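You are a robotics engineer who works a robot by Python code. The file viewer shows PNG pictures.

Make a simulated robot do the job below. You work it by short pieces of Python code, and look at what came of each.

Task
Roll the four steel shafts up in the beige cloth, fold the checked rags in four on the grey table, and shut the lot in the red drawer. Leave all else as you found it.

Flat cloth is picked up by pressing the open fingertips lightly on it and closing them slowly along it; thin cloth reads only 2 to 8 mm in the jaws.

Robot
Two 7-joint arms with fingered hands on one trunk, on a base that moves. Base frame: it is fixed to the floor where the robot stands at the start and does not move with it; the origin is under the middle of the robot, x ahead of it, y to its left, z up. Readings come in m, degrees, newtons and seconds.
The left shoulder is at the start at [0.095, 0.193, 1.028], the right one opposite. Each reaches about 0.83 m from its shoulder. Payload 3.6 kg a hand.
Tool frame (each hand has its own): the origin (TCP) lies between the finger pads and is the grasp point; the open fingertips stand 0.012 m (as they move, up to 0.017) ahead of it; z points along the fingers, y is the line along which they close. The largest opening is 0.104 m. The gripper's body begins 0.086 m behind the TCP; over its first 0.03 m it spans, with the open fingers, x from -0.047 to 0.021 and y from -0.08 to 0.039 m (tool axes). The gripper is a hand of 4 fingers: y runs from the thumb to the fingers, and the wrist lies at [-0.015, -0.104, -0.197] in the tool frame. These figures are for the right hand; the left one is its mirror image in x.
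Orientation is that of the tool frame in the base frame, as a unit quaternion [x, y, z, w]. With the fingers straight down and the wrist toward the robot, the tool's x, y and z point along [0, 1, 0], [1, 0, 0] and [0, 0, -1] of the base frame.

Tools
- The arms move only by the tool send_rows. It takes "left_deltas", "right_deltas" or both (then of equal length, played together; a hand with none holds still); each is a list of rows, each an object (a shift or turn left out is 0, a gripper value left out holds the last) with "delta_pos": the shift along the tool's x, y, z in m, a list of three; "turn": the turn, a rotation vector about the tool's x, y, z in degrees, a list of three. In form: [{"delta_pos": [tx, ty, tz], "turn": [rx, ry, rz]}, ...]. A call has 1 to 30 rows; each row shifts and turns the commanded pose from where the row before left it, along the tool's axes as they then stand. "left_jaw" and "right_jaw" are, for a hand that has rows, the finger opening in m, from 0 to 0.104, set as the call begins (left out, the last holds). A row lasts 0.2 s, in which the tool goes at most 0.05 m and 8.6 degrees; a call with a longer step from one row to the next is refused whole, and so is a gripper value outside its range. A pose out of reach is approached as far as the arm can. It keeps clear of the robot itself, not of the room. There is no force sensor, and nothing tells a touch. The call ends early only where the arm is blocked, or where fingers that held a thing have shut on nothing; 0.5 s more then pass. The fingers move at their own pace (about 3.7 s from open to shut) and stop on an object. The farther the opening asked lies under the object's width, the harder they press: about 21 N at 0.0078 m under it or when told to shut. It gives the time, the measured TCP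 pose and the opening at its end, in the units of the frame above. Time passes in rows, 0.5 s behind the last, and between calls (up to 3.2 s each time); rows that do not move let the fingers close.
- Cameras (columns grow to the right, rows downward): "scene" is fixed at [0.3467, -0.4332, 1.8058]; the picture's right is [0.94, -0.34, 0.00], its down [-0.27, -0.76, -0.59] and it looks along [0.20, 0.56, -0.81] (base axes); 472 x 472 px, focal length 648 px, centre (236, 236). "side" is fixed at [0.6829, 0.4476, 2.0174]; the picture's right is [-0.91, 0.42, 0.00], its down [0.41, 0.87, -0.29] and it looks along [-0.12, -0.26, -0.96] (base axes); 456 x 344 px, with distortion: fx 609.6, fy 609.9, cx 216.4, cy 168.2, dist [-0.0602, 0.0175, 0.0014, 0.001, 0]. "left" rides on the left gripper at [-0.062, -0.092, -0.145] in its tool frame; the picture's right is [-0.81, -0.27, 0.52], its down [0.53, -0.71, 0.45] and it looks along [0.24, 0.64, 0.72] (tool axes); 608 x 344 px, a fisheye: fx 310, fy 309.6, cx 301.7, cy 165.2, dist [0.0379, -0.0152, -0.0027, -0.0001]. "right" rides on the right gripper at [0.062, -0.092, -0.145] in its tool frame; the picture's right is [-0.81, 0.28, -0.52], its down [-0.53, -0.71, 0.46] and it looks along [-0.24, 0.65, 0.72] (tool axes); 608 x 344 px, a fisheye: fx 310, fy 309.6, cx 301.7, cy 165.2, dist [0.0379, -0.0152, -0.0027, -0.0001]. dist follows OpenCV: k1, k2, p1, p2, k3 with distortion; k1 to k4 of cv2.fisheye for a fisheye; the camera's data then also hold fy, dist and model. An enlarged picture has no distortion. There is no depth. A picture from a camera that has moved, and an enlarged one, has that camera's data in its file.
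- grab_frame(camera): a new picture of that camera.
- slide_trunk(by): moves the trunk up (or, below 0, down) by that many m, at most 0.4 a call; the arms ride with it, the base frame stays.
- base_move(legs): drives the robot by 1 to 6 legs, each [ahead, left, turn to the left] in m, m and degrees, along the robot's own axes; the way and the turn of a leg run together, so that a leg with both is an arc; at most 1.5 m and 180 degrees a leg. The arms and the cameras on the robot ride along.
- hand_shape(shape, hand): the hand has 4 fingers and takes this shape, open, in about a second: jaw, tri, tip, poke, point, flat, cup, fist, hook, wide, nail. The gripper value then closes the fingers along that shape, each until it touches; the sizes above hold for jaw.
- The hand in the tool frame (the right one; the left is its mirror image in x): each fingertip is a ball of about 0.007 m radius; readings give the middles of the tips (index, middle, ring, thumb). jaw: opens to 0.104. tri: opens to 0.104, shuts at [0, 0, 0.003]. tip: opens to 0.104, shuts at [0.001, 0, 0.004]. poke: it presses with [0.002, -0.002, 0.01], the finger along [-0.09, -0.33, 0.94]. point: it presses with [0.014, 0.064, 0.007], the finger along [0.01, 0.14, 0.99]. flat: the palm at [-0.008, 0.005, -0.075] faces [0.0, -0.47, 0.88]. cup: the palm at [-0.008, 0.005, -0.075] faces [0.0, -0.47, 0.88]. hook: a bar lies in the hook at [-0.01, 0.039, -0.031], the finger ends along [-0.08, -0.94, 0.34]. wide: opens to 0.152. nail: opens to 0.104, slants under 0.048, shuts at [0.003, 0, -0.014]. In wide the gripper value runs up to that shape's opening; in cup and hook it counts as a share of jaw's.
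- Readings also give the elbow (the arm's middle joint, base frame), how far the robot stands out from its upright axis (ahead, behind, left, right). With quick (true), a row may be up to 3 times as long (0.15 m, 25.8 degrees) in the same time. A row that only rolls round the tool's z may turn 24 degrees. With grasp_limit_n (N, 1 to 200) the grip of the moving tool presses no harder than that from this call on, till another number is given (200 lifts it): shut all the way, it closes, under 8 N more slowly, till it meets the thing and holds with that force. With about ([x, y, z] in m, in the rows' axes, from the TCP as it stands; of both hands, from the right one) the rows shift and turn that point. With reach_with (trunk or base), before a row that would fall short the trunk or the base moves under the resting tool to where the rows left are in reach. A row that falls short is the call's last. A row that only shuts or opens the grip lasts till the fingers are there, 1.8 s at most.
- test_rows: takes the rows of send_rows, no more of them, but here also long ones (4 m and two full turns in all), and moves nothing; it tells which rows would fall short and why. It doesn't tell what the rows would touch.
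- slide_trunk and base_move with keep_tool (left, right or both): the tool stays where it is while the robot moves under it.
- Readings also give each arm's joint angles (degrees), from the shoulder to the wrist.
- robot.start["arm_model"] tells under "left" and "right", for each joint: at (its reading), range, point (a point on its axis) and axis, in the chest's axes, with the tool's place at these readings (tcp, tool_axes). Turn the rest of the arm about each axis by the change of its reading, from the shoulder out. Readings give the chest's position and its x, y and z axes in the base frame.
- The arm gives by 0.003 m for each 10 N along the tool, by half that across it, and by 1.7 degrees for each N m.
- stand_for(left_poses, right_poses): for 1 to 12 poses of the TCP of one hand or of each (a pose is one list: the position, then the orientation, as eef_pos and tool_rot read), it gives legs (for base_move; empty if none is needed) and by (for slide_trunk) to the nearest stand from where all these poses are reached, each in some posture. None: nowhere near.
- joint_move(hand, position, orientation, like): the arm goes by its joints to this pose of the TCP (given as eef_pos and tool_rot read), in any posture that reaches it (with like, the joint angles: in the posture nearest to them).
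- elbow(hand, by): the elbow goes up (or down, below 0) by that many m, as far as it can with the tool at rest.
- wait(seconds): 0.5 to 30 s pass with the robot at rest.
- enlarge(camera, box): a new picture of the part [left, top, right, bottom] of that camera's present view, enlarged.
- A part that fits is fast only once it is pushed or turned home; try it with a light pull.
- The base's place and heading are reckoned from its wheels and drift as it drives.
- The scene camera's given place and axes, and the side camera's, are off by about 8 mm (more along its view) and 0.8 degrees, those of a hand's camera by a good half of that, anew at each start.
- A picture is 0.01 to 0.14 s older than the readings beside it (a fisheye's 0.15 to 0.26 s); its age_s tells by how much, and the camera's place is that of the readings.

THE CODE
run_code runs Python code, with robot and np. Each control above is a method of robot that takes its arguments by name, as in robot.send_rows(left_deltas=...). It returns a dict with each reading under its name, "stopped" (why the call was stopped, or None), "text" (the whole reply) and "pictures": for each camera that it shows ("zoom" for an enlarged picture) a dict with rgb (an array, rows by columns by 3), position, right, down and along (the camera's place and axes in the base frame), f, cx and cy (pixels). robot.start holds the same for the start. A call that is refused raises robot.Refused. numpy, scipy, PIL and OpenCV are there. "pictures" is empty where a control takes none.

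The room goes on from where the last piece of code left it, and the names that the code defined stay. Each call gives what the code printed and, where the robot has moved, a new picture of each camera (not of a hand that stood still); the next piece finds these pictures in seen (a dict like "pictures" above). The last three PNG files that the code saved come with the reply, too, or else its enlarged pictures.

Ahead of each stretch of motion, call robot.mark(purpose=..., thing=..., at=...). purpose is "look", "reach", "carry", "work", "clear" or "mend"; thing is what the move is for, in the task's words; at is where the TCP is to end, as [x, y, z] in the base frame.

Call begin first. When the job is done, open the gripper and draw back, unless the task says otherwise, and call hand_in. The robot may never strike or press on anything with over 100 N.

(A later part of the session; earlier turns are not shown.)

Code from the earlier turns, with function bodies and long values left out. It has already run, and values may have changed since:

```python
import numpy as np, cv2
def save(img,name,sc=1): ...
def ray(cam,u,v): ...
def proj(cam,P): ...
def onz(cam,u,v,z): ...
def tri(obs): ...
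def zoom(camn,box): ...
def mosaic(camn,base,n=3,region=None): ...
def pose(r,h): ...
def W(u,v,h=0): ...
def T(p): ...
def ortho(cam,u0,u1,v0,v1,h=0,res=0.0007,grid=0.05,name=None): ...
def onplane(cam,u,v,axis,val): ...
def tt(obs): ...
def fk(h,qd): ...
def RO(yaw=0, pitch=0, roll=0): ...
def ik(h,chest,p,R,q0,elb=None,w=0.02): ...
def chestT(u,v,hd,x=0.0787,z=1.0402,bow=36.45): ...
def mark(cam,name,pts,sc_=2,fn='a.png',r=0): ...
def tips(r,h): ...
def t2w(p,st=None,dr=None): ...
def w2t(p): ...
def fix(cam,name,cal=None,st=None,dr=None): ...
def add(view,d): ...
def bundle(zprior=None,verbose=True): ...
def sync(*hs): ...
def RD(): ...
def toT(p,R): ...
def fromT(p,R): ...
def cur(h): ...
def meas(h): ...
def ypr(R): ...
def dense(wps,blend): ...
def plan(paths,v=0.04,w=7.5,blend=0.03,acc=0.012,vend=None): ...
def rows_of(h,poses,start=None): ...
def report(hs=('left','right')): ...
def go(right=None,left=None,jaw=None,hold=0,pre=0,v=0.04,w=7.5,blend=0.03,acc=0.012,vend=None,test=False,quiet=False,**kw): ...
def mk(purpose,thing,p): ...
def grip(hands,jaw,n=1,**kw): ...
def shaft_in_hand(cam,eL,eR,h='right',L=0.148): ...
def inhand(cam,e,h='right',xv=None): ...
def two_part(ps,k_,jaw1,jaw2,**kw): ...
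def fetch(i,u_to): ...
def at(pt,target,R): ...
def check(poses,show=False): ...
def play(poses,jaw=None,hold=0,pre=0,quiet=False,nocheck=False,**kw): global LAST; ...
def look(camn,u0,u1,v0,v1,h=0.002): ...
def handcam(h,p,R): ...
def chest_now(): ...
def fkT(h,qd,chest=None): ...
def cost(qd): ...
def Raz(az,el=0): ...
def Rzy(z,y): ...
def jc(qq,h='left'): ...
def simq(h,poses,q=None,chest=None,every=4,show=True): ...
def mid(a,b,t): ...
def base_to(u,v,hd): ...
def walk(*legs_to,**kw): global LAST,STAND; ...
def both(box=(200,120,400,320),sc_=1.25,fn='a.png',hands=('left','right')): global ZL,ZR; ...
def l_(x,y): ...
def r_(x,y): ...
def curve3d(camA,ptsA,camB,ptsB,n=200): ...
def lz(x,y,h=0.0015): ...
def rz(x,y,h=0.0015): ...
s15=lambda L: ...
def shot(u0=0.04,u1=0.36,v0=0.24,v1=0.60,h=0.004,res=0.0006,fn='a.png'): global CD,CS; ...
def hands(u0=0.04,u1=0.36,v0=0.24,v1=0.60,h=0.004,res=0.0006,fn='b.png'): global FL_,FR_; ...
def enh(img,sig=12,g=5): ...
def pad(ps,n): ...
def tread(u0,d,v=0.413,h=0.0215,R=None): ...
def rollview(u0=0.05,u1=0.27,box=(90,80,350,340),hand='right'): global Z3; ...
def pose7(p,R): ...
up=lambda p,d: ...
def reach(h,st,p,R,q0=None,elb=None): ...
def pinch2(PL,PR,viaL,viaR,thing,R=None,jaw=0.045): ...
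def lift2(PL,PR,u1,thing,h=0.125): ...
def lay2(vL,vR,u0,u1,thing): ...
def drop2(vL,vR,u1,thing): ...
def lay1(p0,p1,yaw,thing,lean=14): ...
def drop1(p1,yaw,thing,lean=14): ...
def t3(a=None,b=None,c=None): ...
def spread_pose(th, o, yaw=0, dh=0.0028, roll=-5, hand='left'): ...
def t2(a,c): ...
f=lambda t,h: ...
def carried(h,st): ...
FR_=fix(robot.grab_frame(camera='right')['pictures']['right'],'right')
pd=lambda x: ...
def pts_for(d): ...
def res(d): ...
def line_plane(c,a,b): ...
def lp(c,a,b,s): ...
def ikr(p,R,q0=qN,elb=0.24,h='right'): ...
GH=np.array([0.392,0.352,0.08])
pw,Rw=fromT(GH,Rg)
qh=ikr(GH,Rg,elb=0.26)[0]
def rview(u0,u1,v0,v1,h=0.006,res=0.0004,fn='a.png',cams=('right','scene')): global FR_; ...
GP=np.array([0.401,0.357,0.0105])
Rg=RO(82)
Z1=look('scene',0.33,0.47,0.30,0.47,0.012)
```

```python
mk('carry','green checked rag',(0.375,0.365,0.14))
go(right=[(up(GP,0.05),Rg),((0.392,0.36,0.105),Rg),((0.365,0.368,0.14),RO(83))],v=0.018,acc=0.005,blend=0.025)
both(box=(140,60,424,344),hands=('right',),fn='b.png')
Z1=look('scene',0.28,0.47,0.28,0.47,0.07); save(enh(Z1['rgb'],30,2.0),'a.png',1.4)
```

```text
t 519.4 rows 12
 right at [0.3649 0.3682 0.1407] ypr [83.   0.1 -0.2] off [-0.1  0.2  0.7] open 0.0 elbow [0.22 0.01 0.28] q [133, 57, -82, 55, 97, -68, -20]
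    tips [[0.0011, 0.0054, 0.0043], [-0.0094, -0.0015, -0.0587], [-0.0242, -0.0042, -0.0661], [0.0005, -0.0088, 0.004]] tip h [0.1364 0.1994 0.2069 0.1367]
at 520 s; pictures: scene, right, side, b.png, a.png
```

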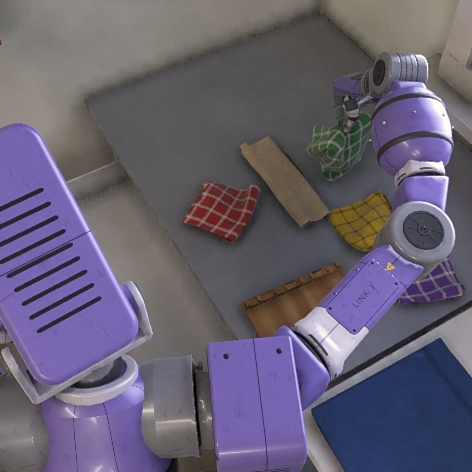

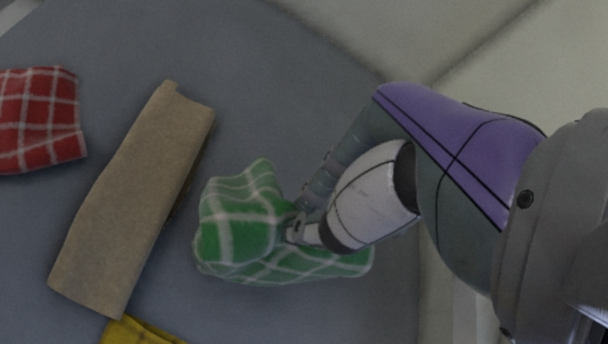

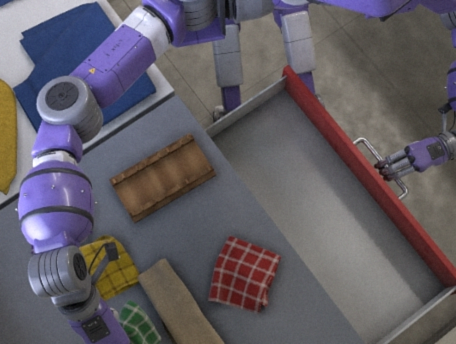

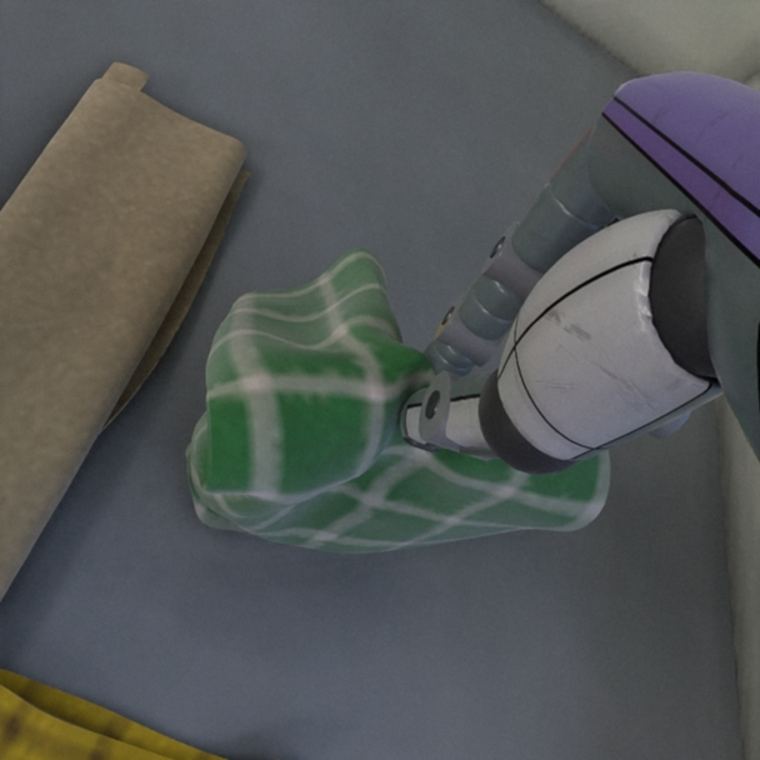

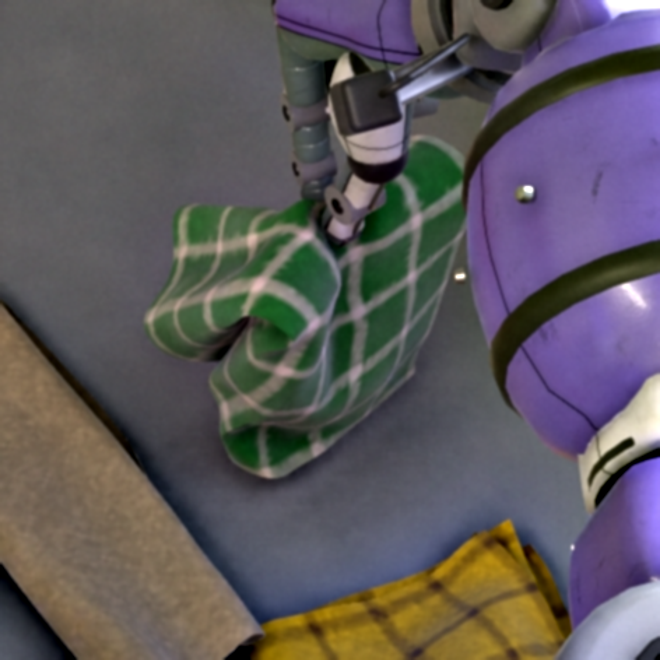

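```python
HF=-0.117
S0=np.array([-0.178,0.675,HF+0.175])
wr=[((0.27,0.41,0.178),RO(85,-4)),((0.03,0.54,0.175),RO(88,-12)),((-0.13,0.64,0.125),RO(90,-20)),(S0,RO(90,-22))]
def laypath(u0,u1,v0,v1,yaw=90,p0=-22,p1=-18,roll=0,hf=HF):
    f=lambda t,h:(u0+t*(u1-u0),v0+t*(v1-v0),hf+h)
    return [(f(0.06,0.135),RO(yaw,p0,0)),(f(0.25,0.102),RO(yaw,p0+2,roll*0.5)),(f(0.62,0.055),RO(yaw,p1+2,roll)),(f(1.0,0.026),RO(yaw,p1,roll))]
ps=plan({'right':wr+laypath(-0.178,-0.178,0.675,0.505)},0.035,7.5,0.04,0.007); ok=check(ps,True); o=simq('right',ps['right'],every=4)
if ok:
    mk('carry','green checked rag',S0)
    go(right=wr,v=0.036,acc=0.006,blend=0.06)
    both(box=(140,60,424,344),hands=('right',),fn='b.png')
    save(robot.grab_frame(camera='left')['pictures']['left']['rgb'],'a.png',2)
```

```text
every row is in reach
right fingertips at the last pose, as now bent (base frame): [[0.287, 0.39, 0.688], [0.301, 0.365, 0.746], [0.318, 0.363, 0.752], [0.29, 0.376, 0.684]]
right 0 [128.  56. -73.  56.  92. -71. -19.] tcp [0.36 0.37 0.14] elbow [0.22 0.03 0.26] wrist [0.36 0.26 0.34] err 0.0
right 4 [120.  54. -55.  72.  80. -76.  -5.] tcp [0.29 0.4  0.17] elbow [0.21 0.03 0.24] wrist [0.29 0.29 0.36] err 0.0
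right 8 [117.  45. -54.  86.  69. -75.  14.] tcp [0.17 0.47 0.18] elbow [0.2  0.08 0.23] wrist [0.17 0.34 0.36] err 0.0
right 12 [118.  31. -58.  88.  57. -74.  28.] tcp [0.05 0.53 0.17] elbow [0.15 0.15 0.22] wrist [0.06 0.39 0.35] err 0.0
right 16 [116.  14. -64.  80.  43. -67.  38.] tcp [-0.07  0.6   0.14] elbow [0.08 0.21 0.21] wrist [-0.05  0.44  0.3 ] err 0.0
right 20 [112.  -4. -69.  60.  30. -54.  44.] tcp [-0.16  0.66  0.08] elbow [-0.01  0.24  0.18] wrist [-0.15  0.49  0.22] err 0.0
right 24 [ 99.   1. -73.  72.  17. -55.  52.] tcp [-0.18  0.61 -0.03] elbow [0.01 0.21 0.11] wrist [-0.16  0.45  0.12] err 0.0
right 28 [ 85.  11. -73.  94.   6. -64.  56.] tcp [-0.18  0.52 -0.08] elbow [0.04 0.15 0.05] wrist [-0.16  0.36  0.07] err 0.0
right 30 [ 81.  12. -71.  97.   3. -64.  56.] tcp [-0.18  0.5  -0.09] elbow [0.04 0.14 0.04] wrist [-0.16  0.34  0.06] err 0.0
t 525.8 rows 25
 right at [-0.1776  0.6755  0.0573] ypr [ 89.9 -22.1  -0. ] off [ 0.4  0.5 -0.7] open 0.0 elbow [-0.01  0.24  0.22] q [122, -7, -93, 53, 41, -42, 59]
    tips [[0.0011, 0.0054, 0.0043], [-0.0094, -0.0015, -0.0587], [-0.0242, -0.0042, -0.0661], [0.0005, -0.0088, 0.004]] tip h [0.0553 0.1111 0.117  0.0503]
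at 526 s; pictures: scene, right, side, b.png, a.png
```

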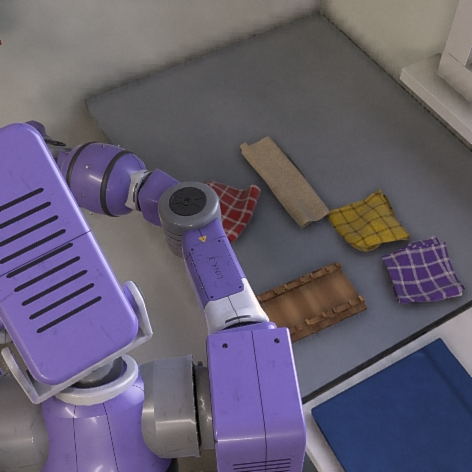

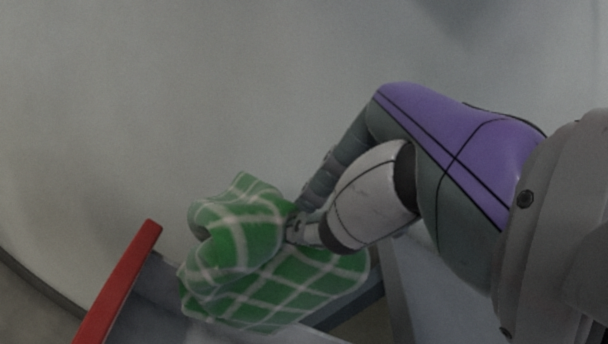

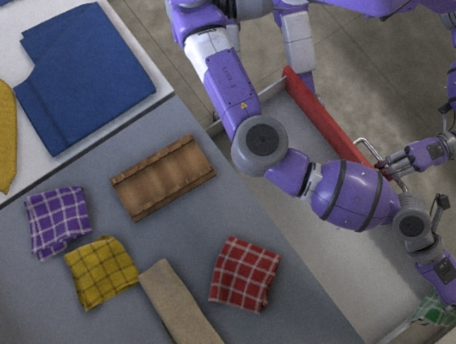

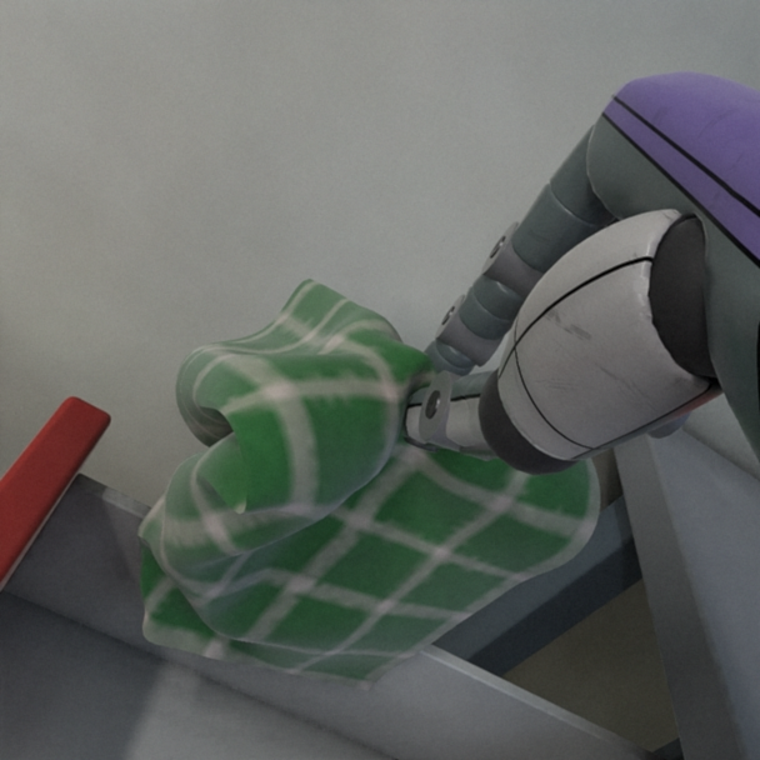

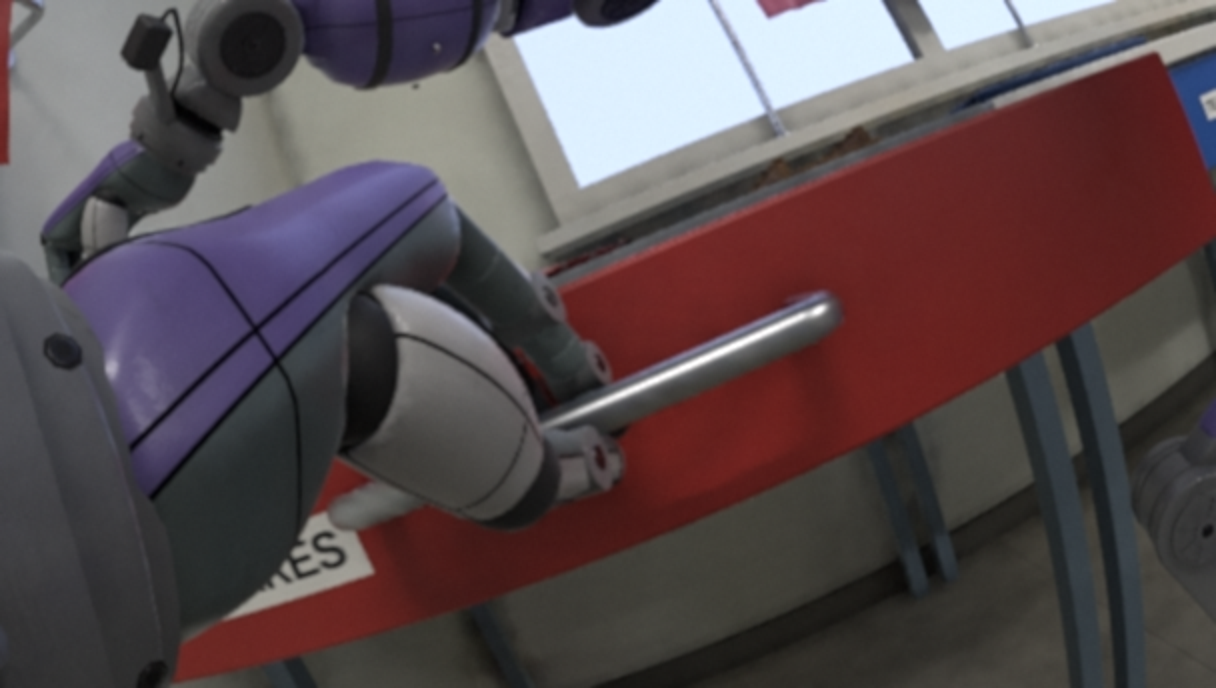

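```python
mk('carry','green checked rag',(-0.176,0.50,HF+0.026))
LAST=robot.elbow(hand='right',by=0.06); report(['right'])
lp_=laypath(-0.177,-0.176,0.675,0.50)
ps=plan({'right':lp_},0.018,7.5,0.025,0.006); o=simq('right',ps['right'],every=4)
play(ps)
both(box=(140,20,424,304),hands=('right',),fn='b.png')
def dview(fn='a.png',res=0.0007,v0=0.08,v1=0.70,cams=('right','side')):
    rview(-0.26,0.04,v0,v1,HF+0.005,res,fn,cams)
dview(v0=0.40)
```

```text
right at [-0.1776  0.6756  0.0576] ypr [ 89.9 -22.3   0.1] off [ 0.4  0.6 -0.4] open 0.0 elbow [-0.03  0.25  0.29] q [136, -11, -123, 53, 57, -30, 77]
    tips [[0.0011, 0.0054, 0.0043], [-0.0094, -0.0015, -0.0587], [-0.0242, -0.0042, -0.0661], [0.0005, -0.0088, 0.004]] tip h [0.0557 0.1113 0.1171 0.0506]
right 0 [ 129.   -8. -107.   54.   48.  -37.   67.] tcp [-0.18  0.67  0.05] elbow [-0.02  0.26  0.25] wrist [-0.16  0.5   0.2 ] err 0.0001
right 4 [109.  -3. -80.  61.  25. -48.  55.] tcp [-0.18  0.65  0.  ] elbow [-0.01  0.24  0.16] wrist [-0.16  0.48  0.15] err 0.0001
right 8 [ 98.   3. -74.  75.  17. -56.  54.] tcp [-0.18  0.6  -0.04] elbow [0.01 0.21 0.11] wrist [-0.16  0.44  0.12] err 0.0001
right 12 [ 89.   9. -73.  89.  10. -62.  55.] tcp [-0.18  0.54 -0.07] elbow [0.03 0.17 0.06] wrist [-0.16  0.38  0.08] err 0.0001
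right 16 [ 81.  12. -71.  98.   3. -65.  55.] tcp [-0.18  0.5  -0.09] elbow [0.04 0.14 0.03] wrist [-0.16  0.34  0.06] err 0.0001
t 531.3 rows 17
 right at [-0.175   0.501  -0.0905] ypr [ 89.7 -17.9  -0.1] off [1.  1.  0.5] open 0.0 elbow [0.08 0.2  0.17] q [114, 12, -110, 98, 13, -60, 94]
    tips [[0.0011, 0.0054, 0.0043], [-0.0094, -0.0015, -0.0587], [-0.0242, -0.0042, -0.0661], [0.0005, -0.0088, 0.004]] tip h [-0.0929 -0.0351 -0.0288 -0.097 ]
at 531 s; pictures: scene, right, side, b.png, a.png
```

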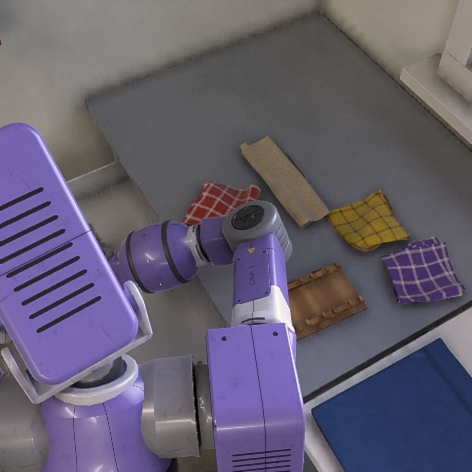

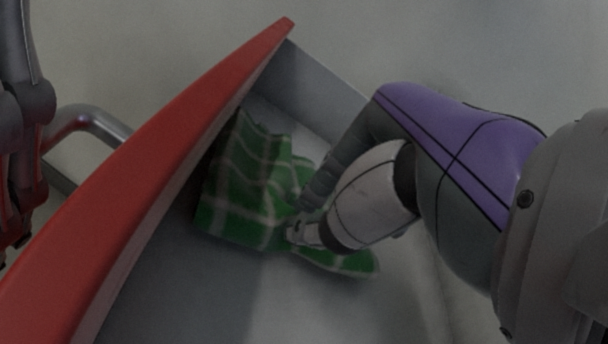

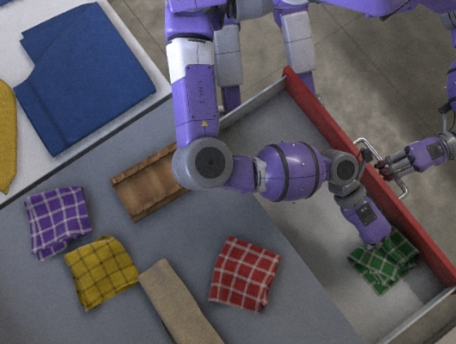

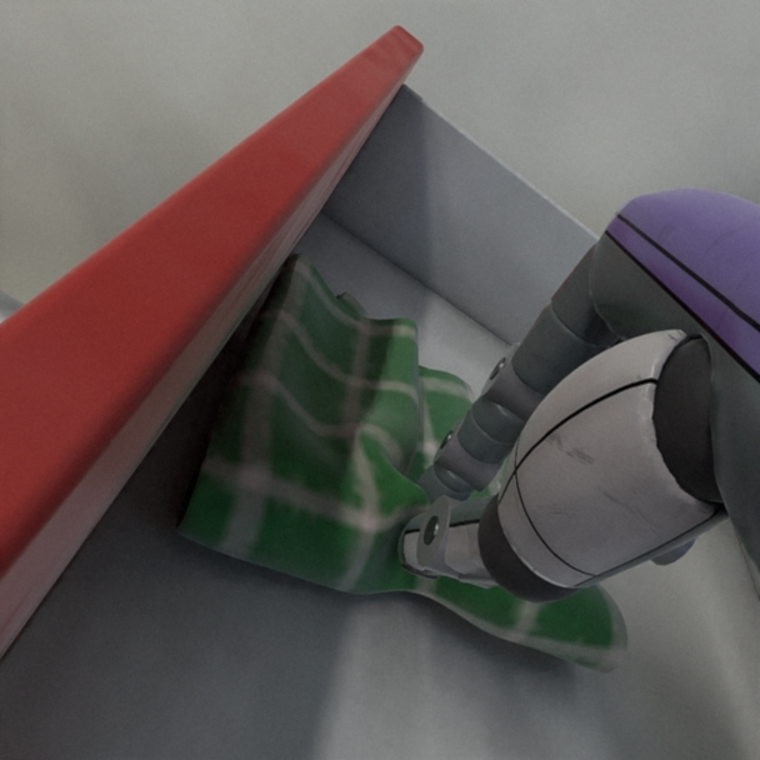

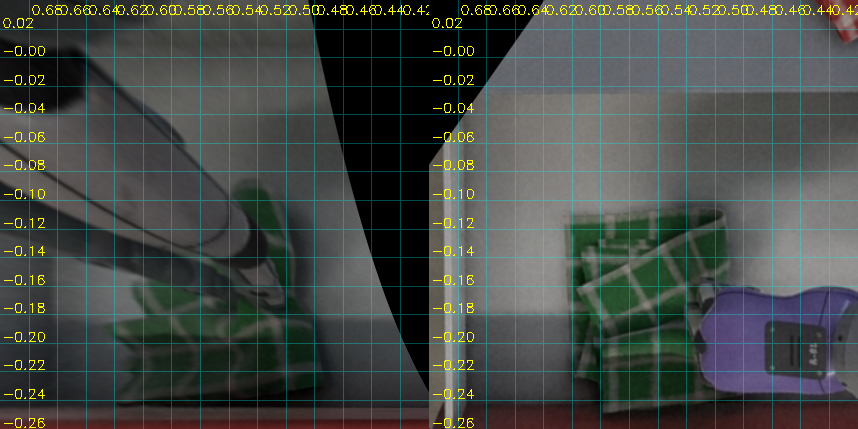

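```python
def dropR(p,R,d=(0,-1,0),jaw=0.03,thing='checked rag',rise=0.05,Rend=None):
    p=np.array(p,float); d=np.array(d,float)
    wl=[(p+0.006*d+[0,0,-0.002],R),(p+0.010*d+[0,0,rise],Rend or R)]
    mk('clear',thing,wl[-1][0]); go(right=wl,jaw=jaw,pre=4,v=0.012,acc=0.005,blend=0.005)
dropR(cur('right')[0],RO(90,-18),thing='green checked rag',rise=0.05,Rend=RO(90,-10,6))
both(box=(140,60,424,344),hands=('right',),fn='b.png')
rview(-0.26,-0.06,0.46,0.68,HF+0.006,0.0003,'a.png',('right','side'))
Z=look('side',-0.25,-0.08,0.47,0.66,HF); save(enh(Z['rgb'],30,2.5),'c.png',1.8)
```

```text
t 534.6 rows 11
 right at [-0.1753  0.4902 -0.0408] ypr [ 89.9 -10.1   6.1] off [0.7 0.2 0.2] open 0.0333 elbow [0.1  0.19 0.21] q [122, 16, -106, 102, 33, -55, 87]
    tips [[-0.0004, 0.0236, 0.0036], [-0.0083, -0.0044, -0.0464], [-0.0251, -0.0068, -0.0559], [-0.0004, -0.0225, 0.0032]] tip h [-0.0402  0.003   0.0101 -0.0479]
at 535 s; pictures: scene, right, side, b.png, a.png, c.png
```

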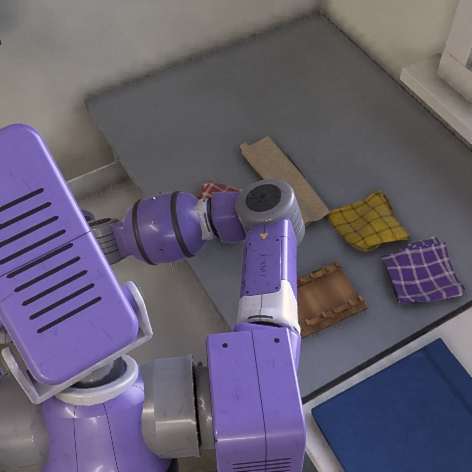

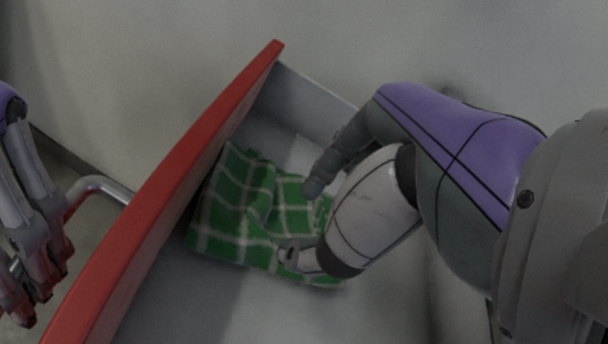

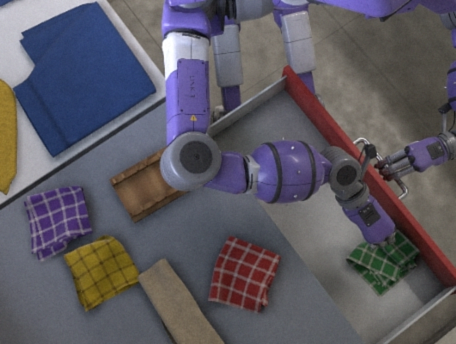

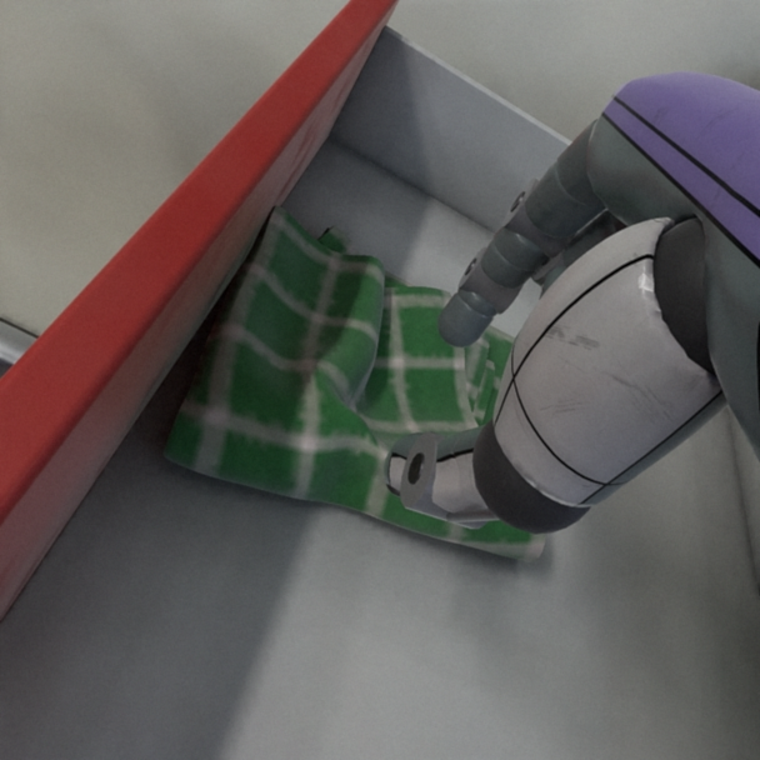

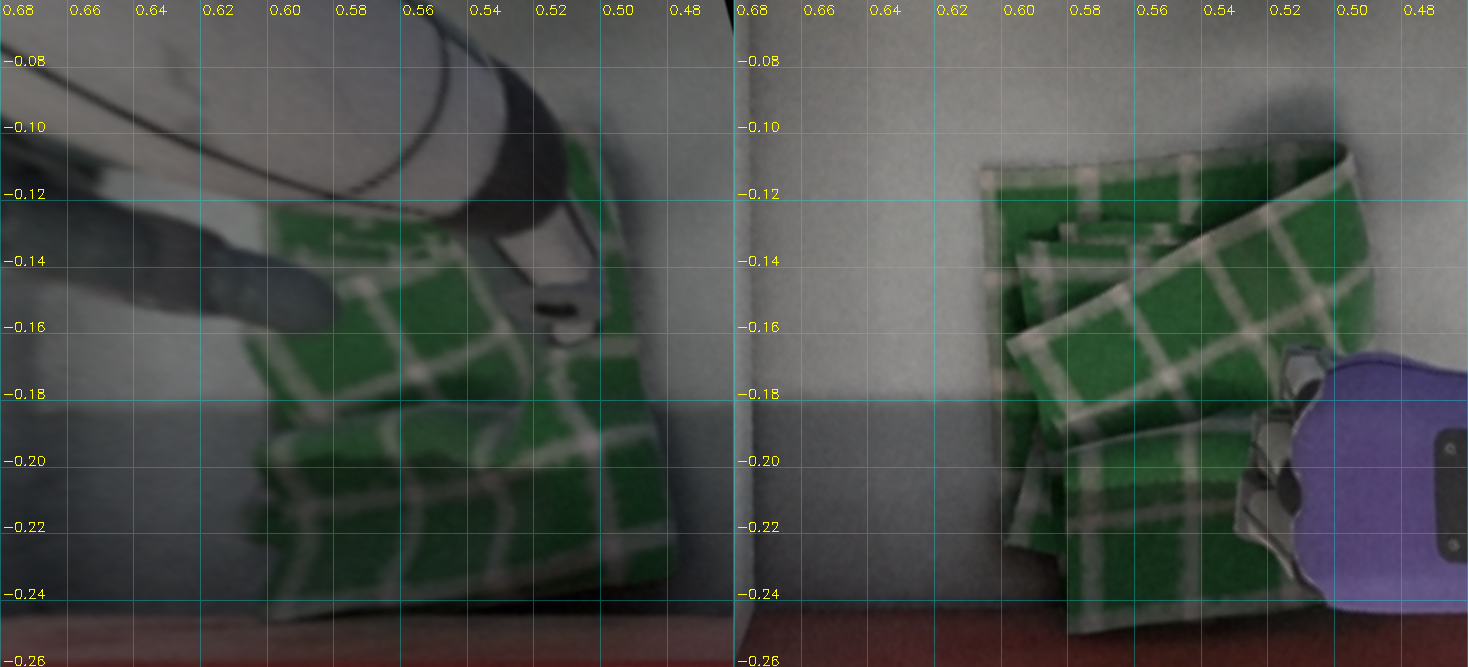

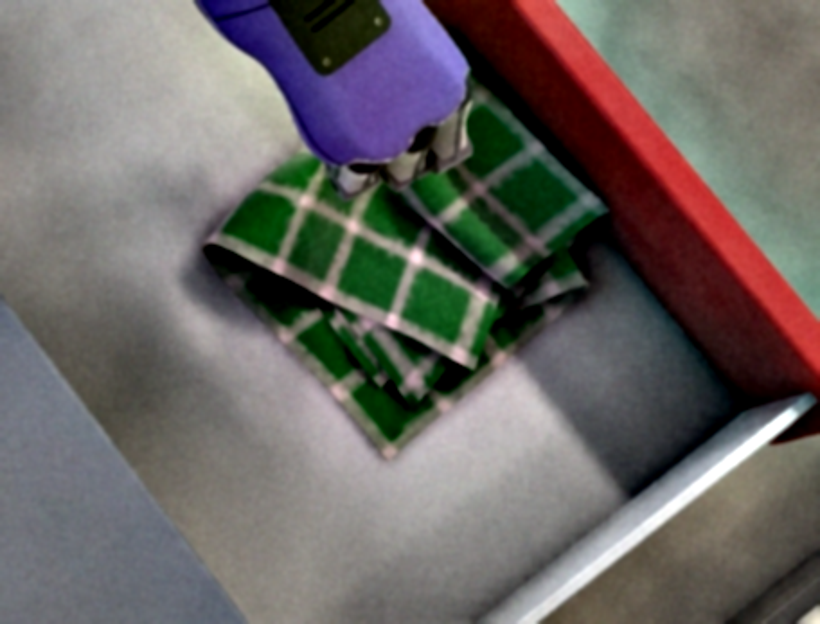

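```python
def tip_pose(th,yaw,o,dh=0.0,roll=0):
    pit=-np.degrees(np.arctan((dh+0.001)/(o+0.015))); R=RO(yaw,pit,roll)
    return at(np.array([0,-(o/2+0.0075),0.003]),th,R)
TH_=np.array([-0.2055,0.546,HF+0.0105]); yw=28
s0=tip_pose(TH_,yw,0.031,0.0,12)
wr=[((-0.178,0.525,HF+0.078),RO(55,-4,10)),(up(s0[0],0.04)+[0.004,0,0],s0[1]),(up(s0[0],0.015),s0[1]),s0]
s1=tip_pose(TH_,yw,0.075,0.001,12)
ps=plan({'right':wr+[s1]},0.02,7.5,0.012,0.006); ok=check(ps,True); o=simq('right',ps['right'],every=4)
if ok:
    mk('mend','green checked rag',s0[0])
    go(right=wr,jaw=0.031,v=0.022,acc=0.006,vend=0.002,blend=0.012)
    both(box=(140,60,424,344),hands=('right',),fn='b.png')
    Z=look('side',-0.25,-0.08,0.47,0.66,HF); save(enh(Z['rgb'],30,2.5),'c.png',1.8)
```

```text
every row is in reach
right fingertips at the last pose, as now bent (base frame): [[0.31, 0.46, 0.675], [0.299, 0.428, 0.723], [0.307, 0.412, 0.728], [0.273, 0.432, 0.675]]
right 0 [114.  17. -97. 102.  32. -60.  80.] tcp [-0.18  0.49 -0.04] elbow [0.09 0.19 0.18] wrist [-0.14  0.35  0.13] err 0.0001
right 4 [101.   8. -80.  93.  23. -82.  83.] tcp [-0.18  0.51 -0.04] elbow [0.04 0.2  0.12] wrist [-0.18  0.38  0.14] err 0.0001
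right 8 [ 99.  -7. -76.  73.  18. -93. 101.] tcp [-0.18  0.54 -0.05] elbow [-0.03  0.23  0.11] wrist [-0.23  0.43  0.13] err 0.0001
right 12 [ 96. -14. -75.  54.  13. -88. 107.] tcp [-0.18  0.56 -0.1 ] elbow [-0.08  0.23  0.1 ] wrist [-0.25  0.46  0.08] err 0.0001
right 14 [ 96. -14. -74.  53.  13. -87. 106.] tcp [-0.17  0.57 -0.1 ] elbow [-0.07  0.23  0.1 ] wrist [-0.24  0.47  0.08] err 0.0001
t 538.3 rows 17
 right at [-0.1838  0.557  -0.1027] ypr [28.1 -1.2 12.1] off [1.1 0.8 0.4] open 0.0325 elbow [-0.06  0.23  0.14] q [105, -14, -92, 55, 31, -85, 117]
    tips [[-0.0005, 0.0224, 0.0041], [-0.0083, -0.0044, -0.0464], [-0.0251, -0.0068, -0.0559], [0.0, -0.0237, 0.0034]] tip h [-0.1063 -0.0592 -0.0535 -0.1065]
at 538 s; pictures: scene, right, side, b.png, c.png
```

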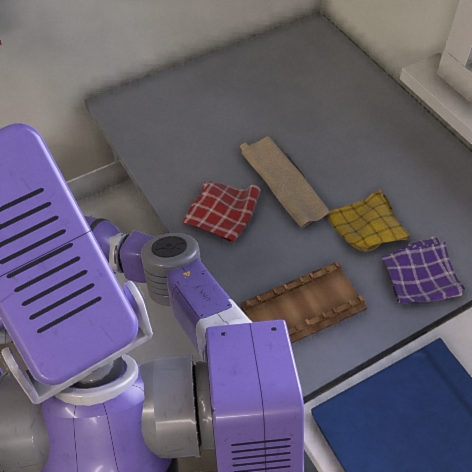

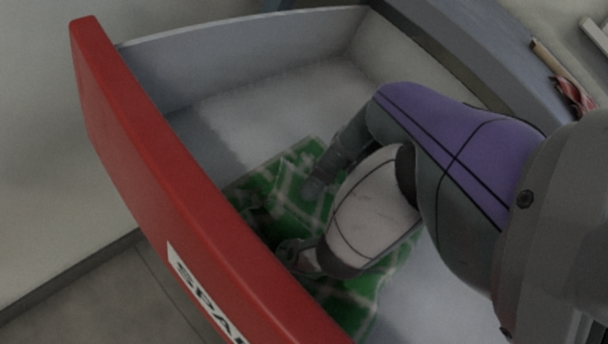

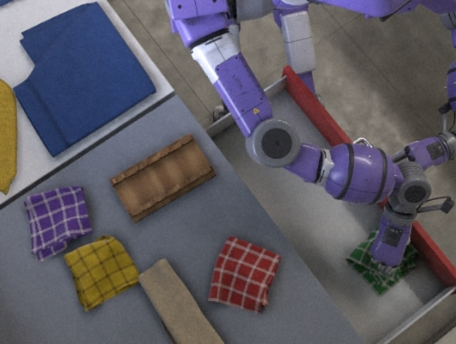

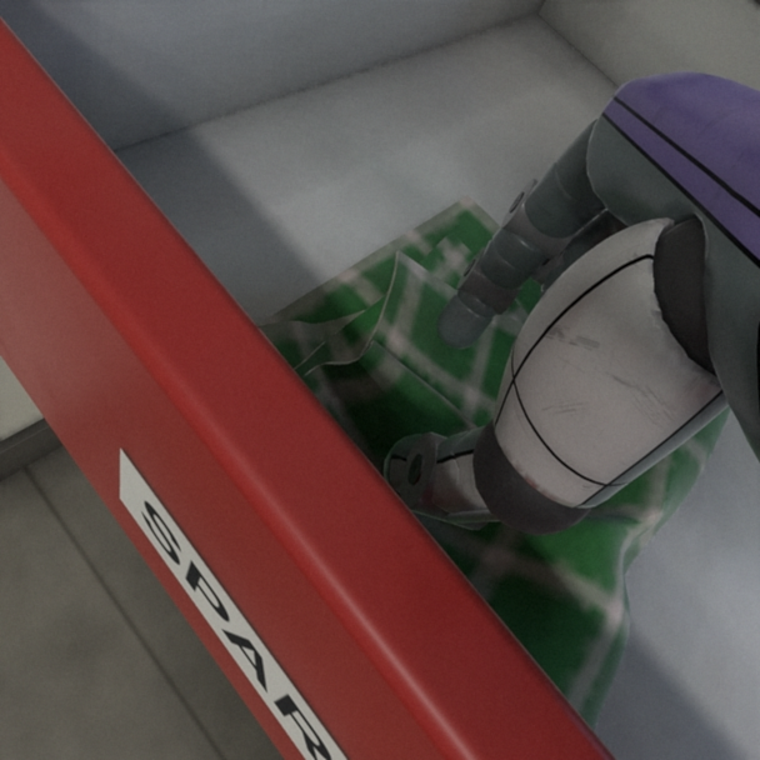

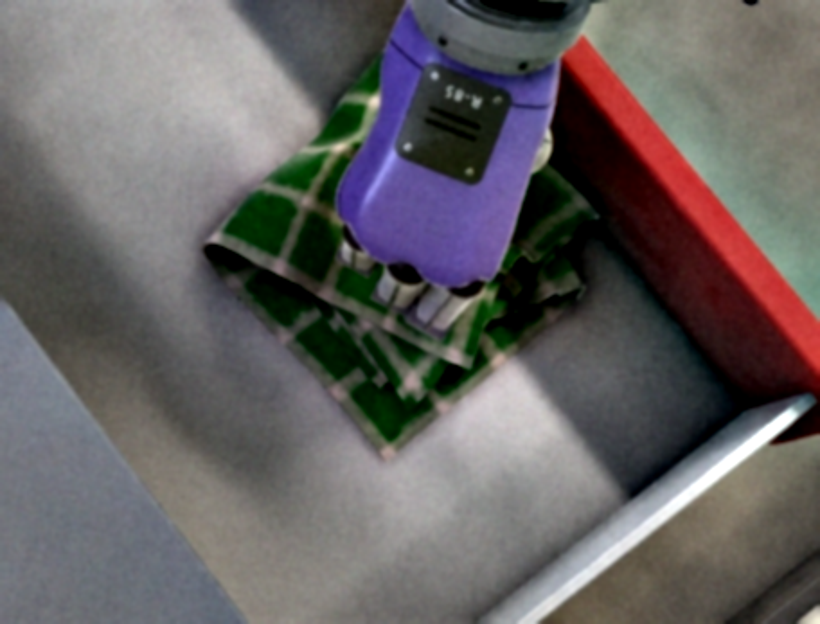

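```python
for k in range(4):
    TH_=TH_-[0,0,0.003]
    s0=tip_pose(TH_,yw,0.031,0.0008,12)
    play({'right':[s0]},nocheck=True,quiet=True)
    off=meas('right')[0]-cur('right')[0]; print(np.round(TH_,4),np.round(off*1000,1))
    if off[2]>0.0015: break
report(['right'])
both(box=(140,60,424,344),hands=('right',),fn='b.png')
```

```text
[-0.2055  0.546  -0.1095] [0.7 0.8 2.1]
 right at [-0.1843  0.557  -0.1036] ypr [28.  -2.2 11.9] off [0.7 0.8 2.1] open 0.0317 elbow [-0.06  0.23  0.14] q [105, -14, -92, 55, 30, -85, 118]
    tips [[-0.0005, 0.0224, 0.0041], [-0.0083, -0.0044, -0.0464], [-0.0251, -0.0068, -0.0559], [0.0003, -0.0238, 0.0025]] tip h [-0.1069 -0.0601 -0.0543 -0.1069]
at 539 s; pictures: scene, side, b.png
```

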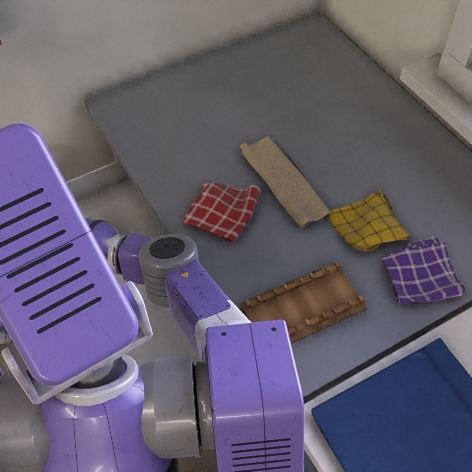

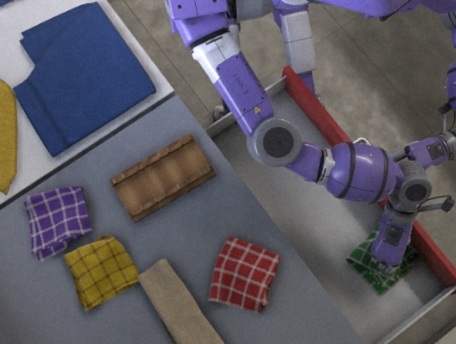

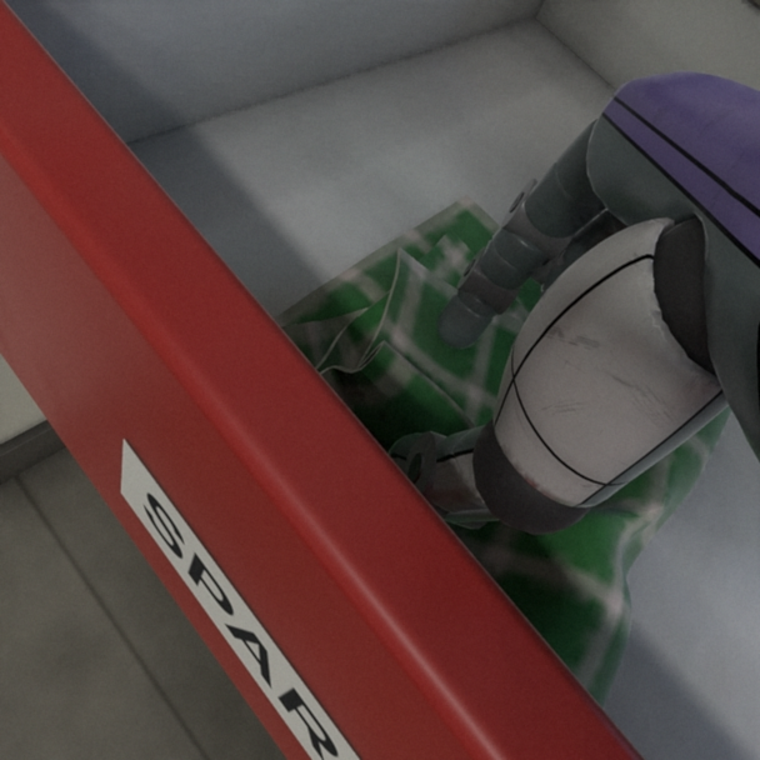

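```python
ps=[tip_pose(TH_,yw,min(0.078,0.031+0.0052*(i+1)),0.0012,12) for i in range(10)]
mk('mend','green checked rag',ps[-1][0])
play({'right':ps},jaw=0.078)
both(box=(140,60,424,344),hands=('right',),fn='b.png')
Z=look('side',-0.25,-0.08,0.47,0.66,HF); save(enh(Z['rgb'],30,2.5),'c.png',1.8)
```

```text
t 541.6 rows 10
 right at [-0.1635  0.5686 -0.1043] ypr [28.  -1.  11.9] off [0.7 1.3 1.2] open 0.0764 elbow [-0.05  0.23  0.14] q [105, -13, -91, 52, 31, -82, 114]
    tips [[0.0, 0.0459, 0.0033], [-0.0083, -0.0044, -0.0464], [-0.0251, -0.0068, -0.0559], [0.0002, -0.0443, 0.0026]] tip h [-0.1067 -0.0607 -0.0549 -0.1076]
at 542 s; pictures: scene, right, side, b.png, c.png
```

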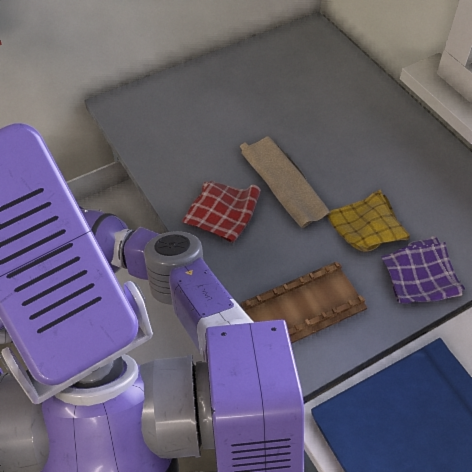

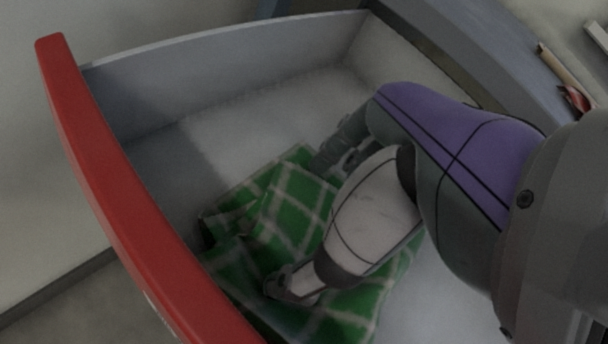

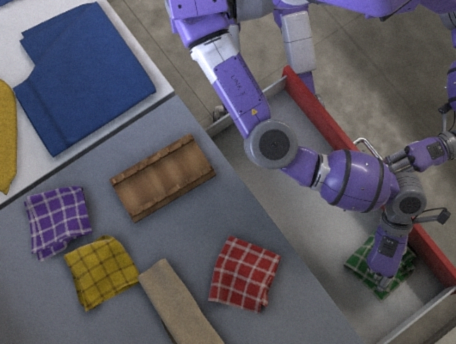

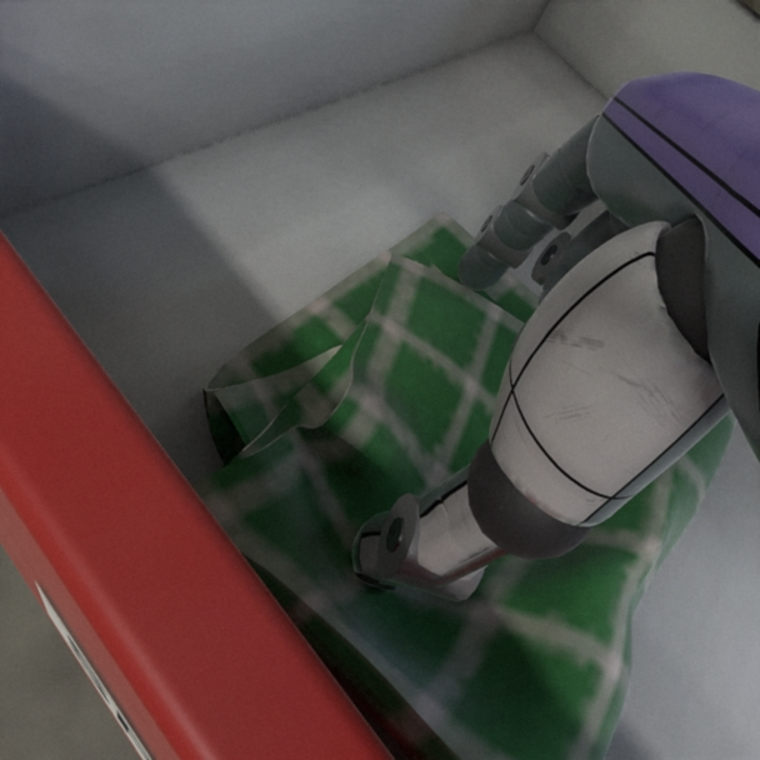

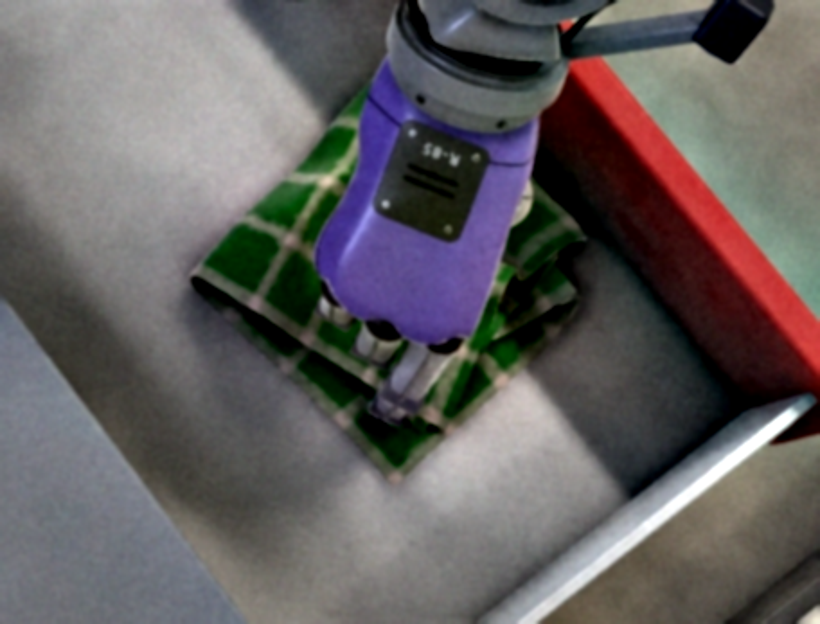

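```python
RP=np.array([0.112,0.409,0.0100]); Rr_=RO(124)
p,R=cur('right')
wr=[(up(p,0.03),R),((-0.13,0.535,0.0),RO(50,0,6)),((-0.04,0.47,0.075),RO(85)),((0.08,0.42,0.075),RO(118)),(up(RP,0.045),Rr_)]
ps=plan({'right':wr},0.04,7.5,0.035,0.01); ok=check(ps)
mk('reach','red checked rag',up(RP,0.045))
play(ps)
rview(-0.26,-0.06,0.46,0.68,HF+0.006,0.0003,'b.png',('side',))
rview(0.0,0.24,0.29,0.52,0.008,0.0004,'a.png',('right','side'))
```

```text
t 545.7 rows 18
 right at [0.1124 0.4092 0.0549] ypr [124.1  -0.    0.1] off [ 0.4  0.2 -0.1] open 0.0785 elbow [0.22 0.03 0.22] q [117, 53, -75, 89, 100, -63, -26]
    tips [[0.0, 0.0459, 0.0033], [-0.0083, -0.0044, -0.0464], [-0.0251, -0.0068, -0.0559], [-0.0002, -0.0467, 0.0033]] tip h [0.0516 0.1013 0.1107 0.0516]
at 546 s; pictures: scene, right, side, b.png, a.png
```

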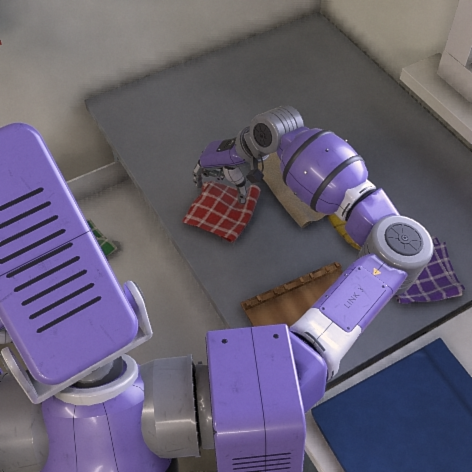

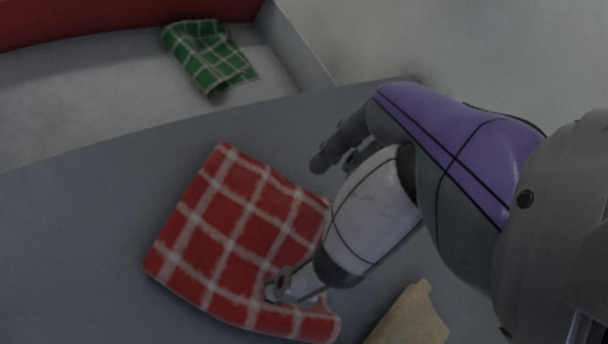

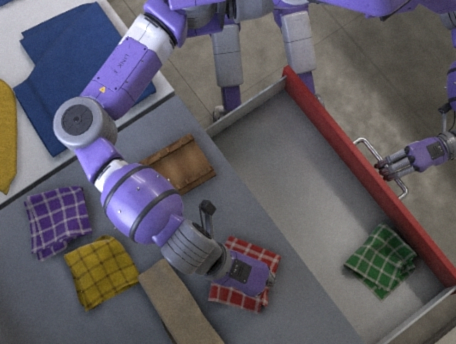

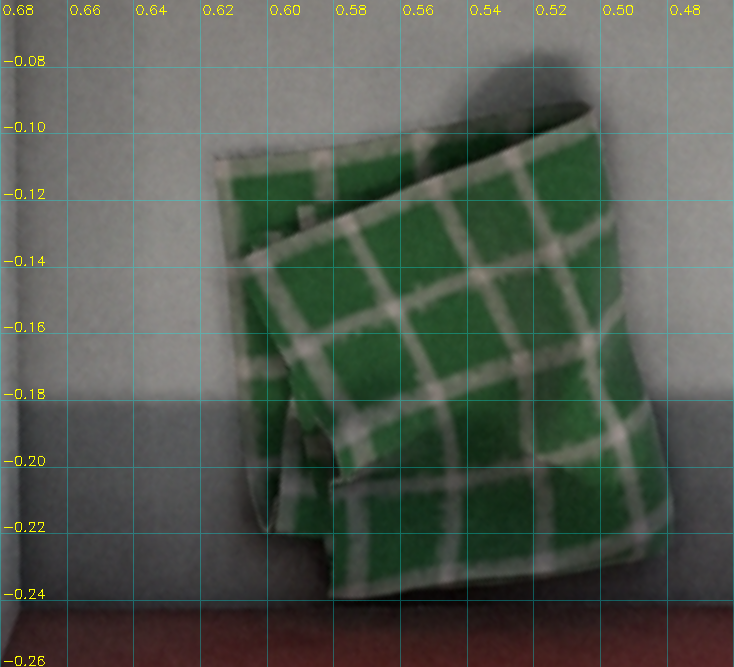

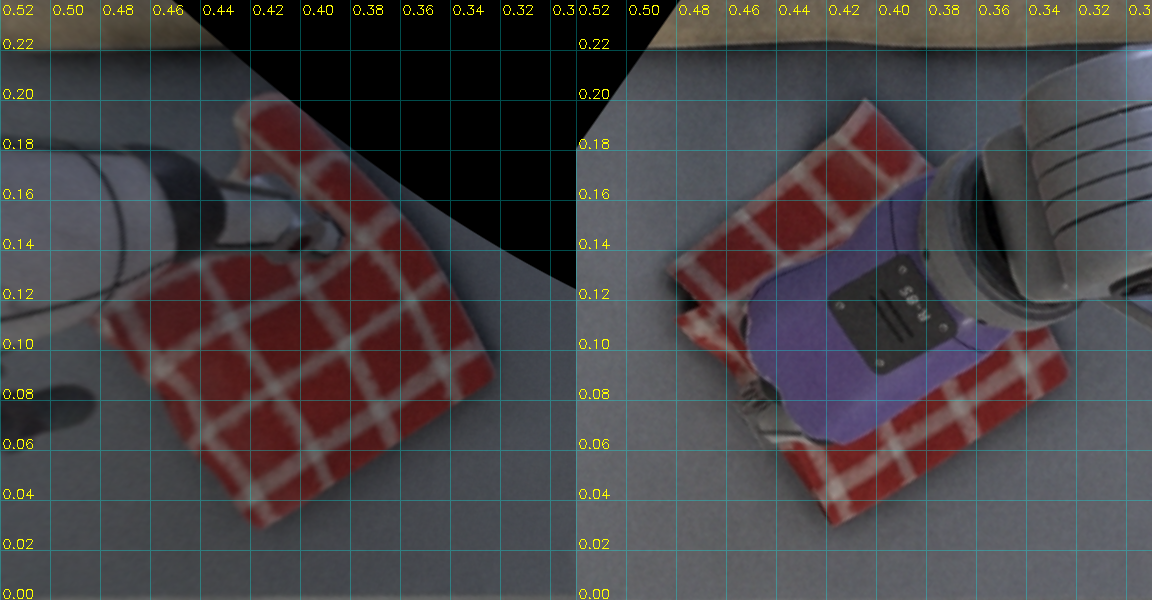

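```python
RP=np.array([0.115,0.406,0.0095]); Rr_=RO(124,-0.8)
mk('reach','red checked rag',RP)
go(right=[(up(RP,0.022),Rr_),(RP,Rr_)],jaw=0.05,v=0.009,acc=0.005,vend=0.002,blend=0.01)
grip(['right'],0.0,n=2,grasp_limit_n=20)
both(box=(140,60,424,344),hands=('right',),fn='b.png')
Z1=look('scene',0.03,0.2,0.31,0.49,0.012); save(enh(Z1['rgb'],30,2.0),'a.png',1.4)
```

```text
t 547.9 rows 9
 right at [0.1151 0.407  0.0136] ypr [123.9  -0.9  -0.2] off [0.1 1.  4.1] open 0.0494 elbow [0.22 0.02 0.2 ] q [111, 53, -75, 89, 98, -58, -29]
    tips [[-0.0001, 0.0324, 0.0036], [-0.0083, -0.0044, -0.0464], [-0.0251, -0.007, -0.0549], [0.0, -0.0313, 0.0036]] tip h [0.0105 0.06   0.0685 0.0095]
t 550.7 rows 2
 right at [0.1157 0.4073 0.0141] ypr [123.9  -0.9  -0.3] off [0.7 1.3 4.6] open 0.0 elbow [0.22 0.03 0.2 ] q [111, 53, -75, 89, 98, -58, -29]
    tips [[0.0024, 0.0051, 0.004], [-0.0091, -0.0043, -0.0537], [-0.025, -0.0071, -0.0621], [0.0015, -0.0129, 0.0029]] tip h [0.0102 0.0678 0.0762 0.011 ]
at 551 s; pictures: scene, right, side, b.png, a.png
```

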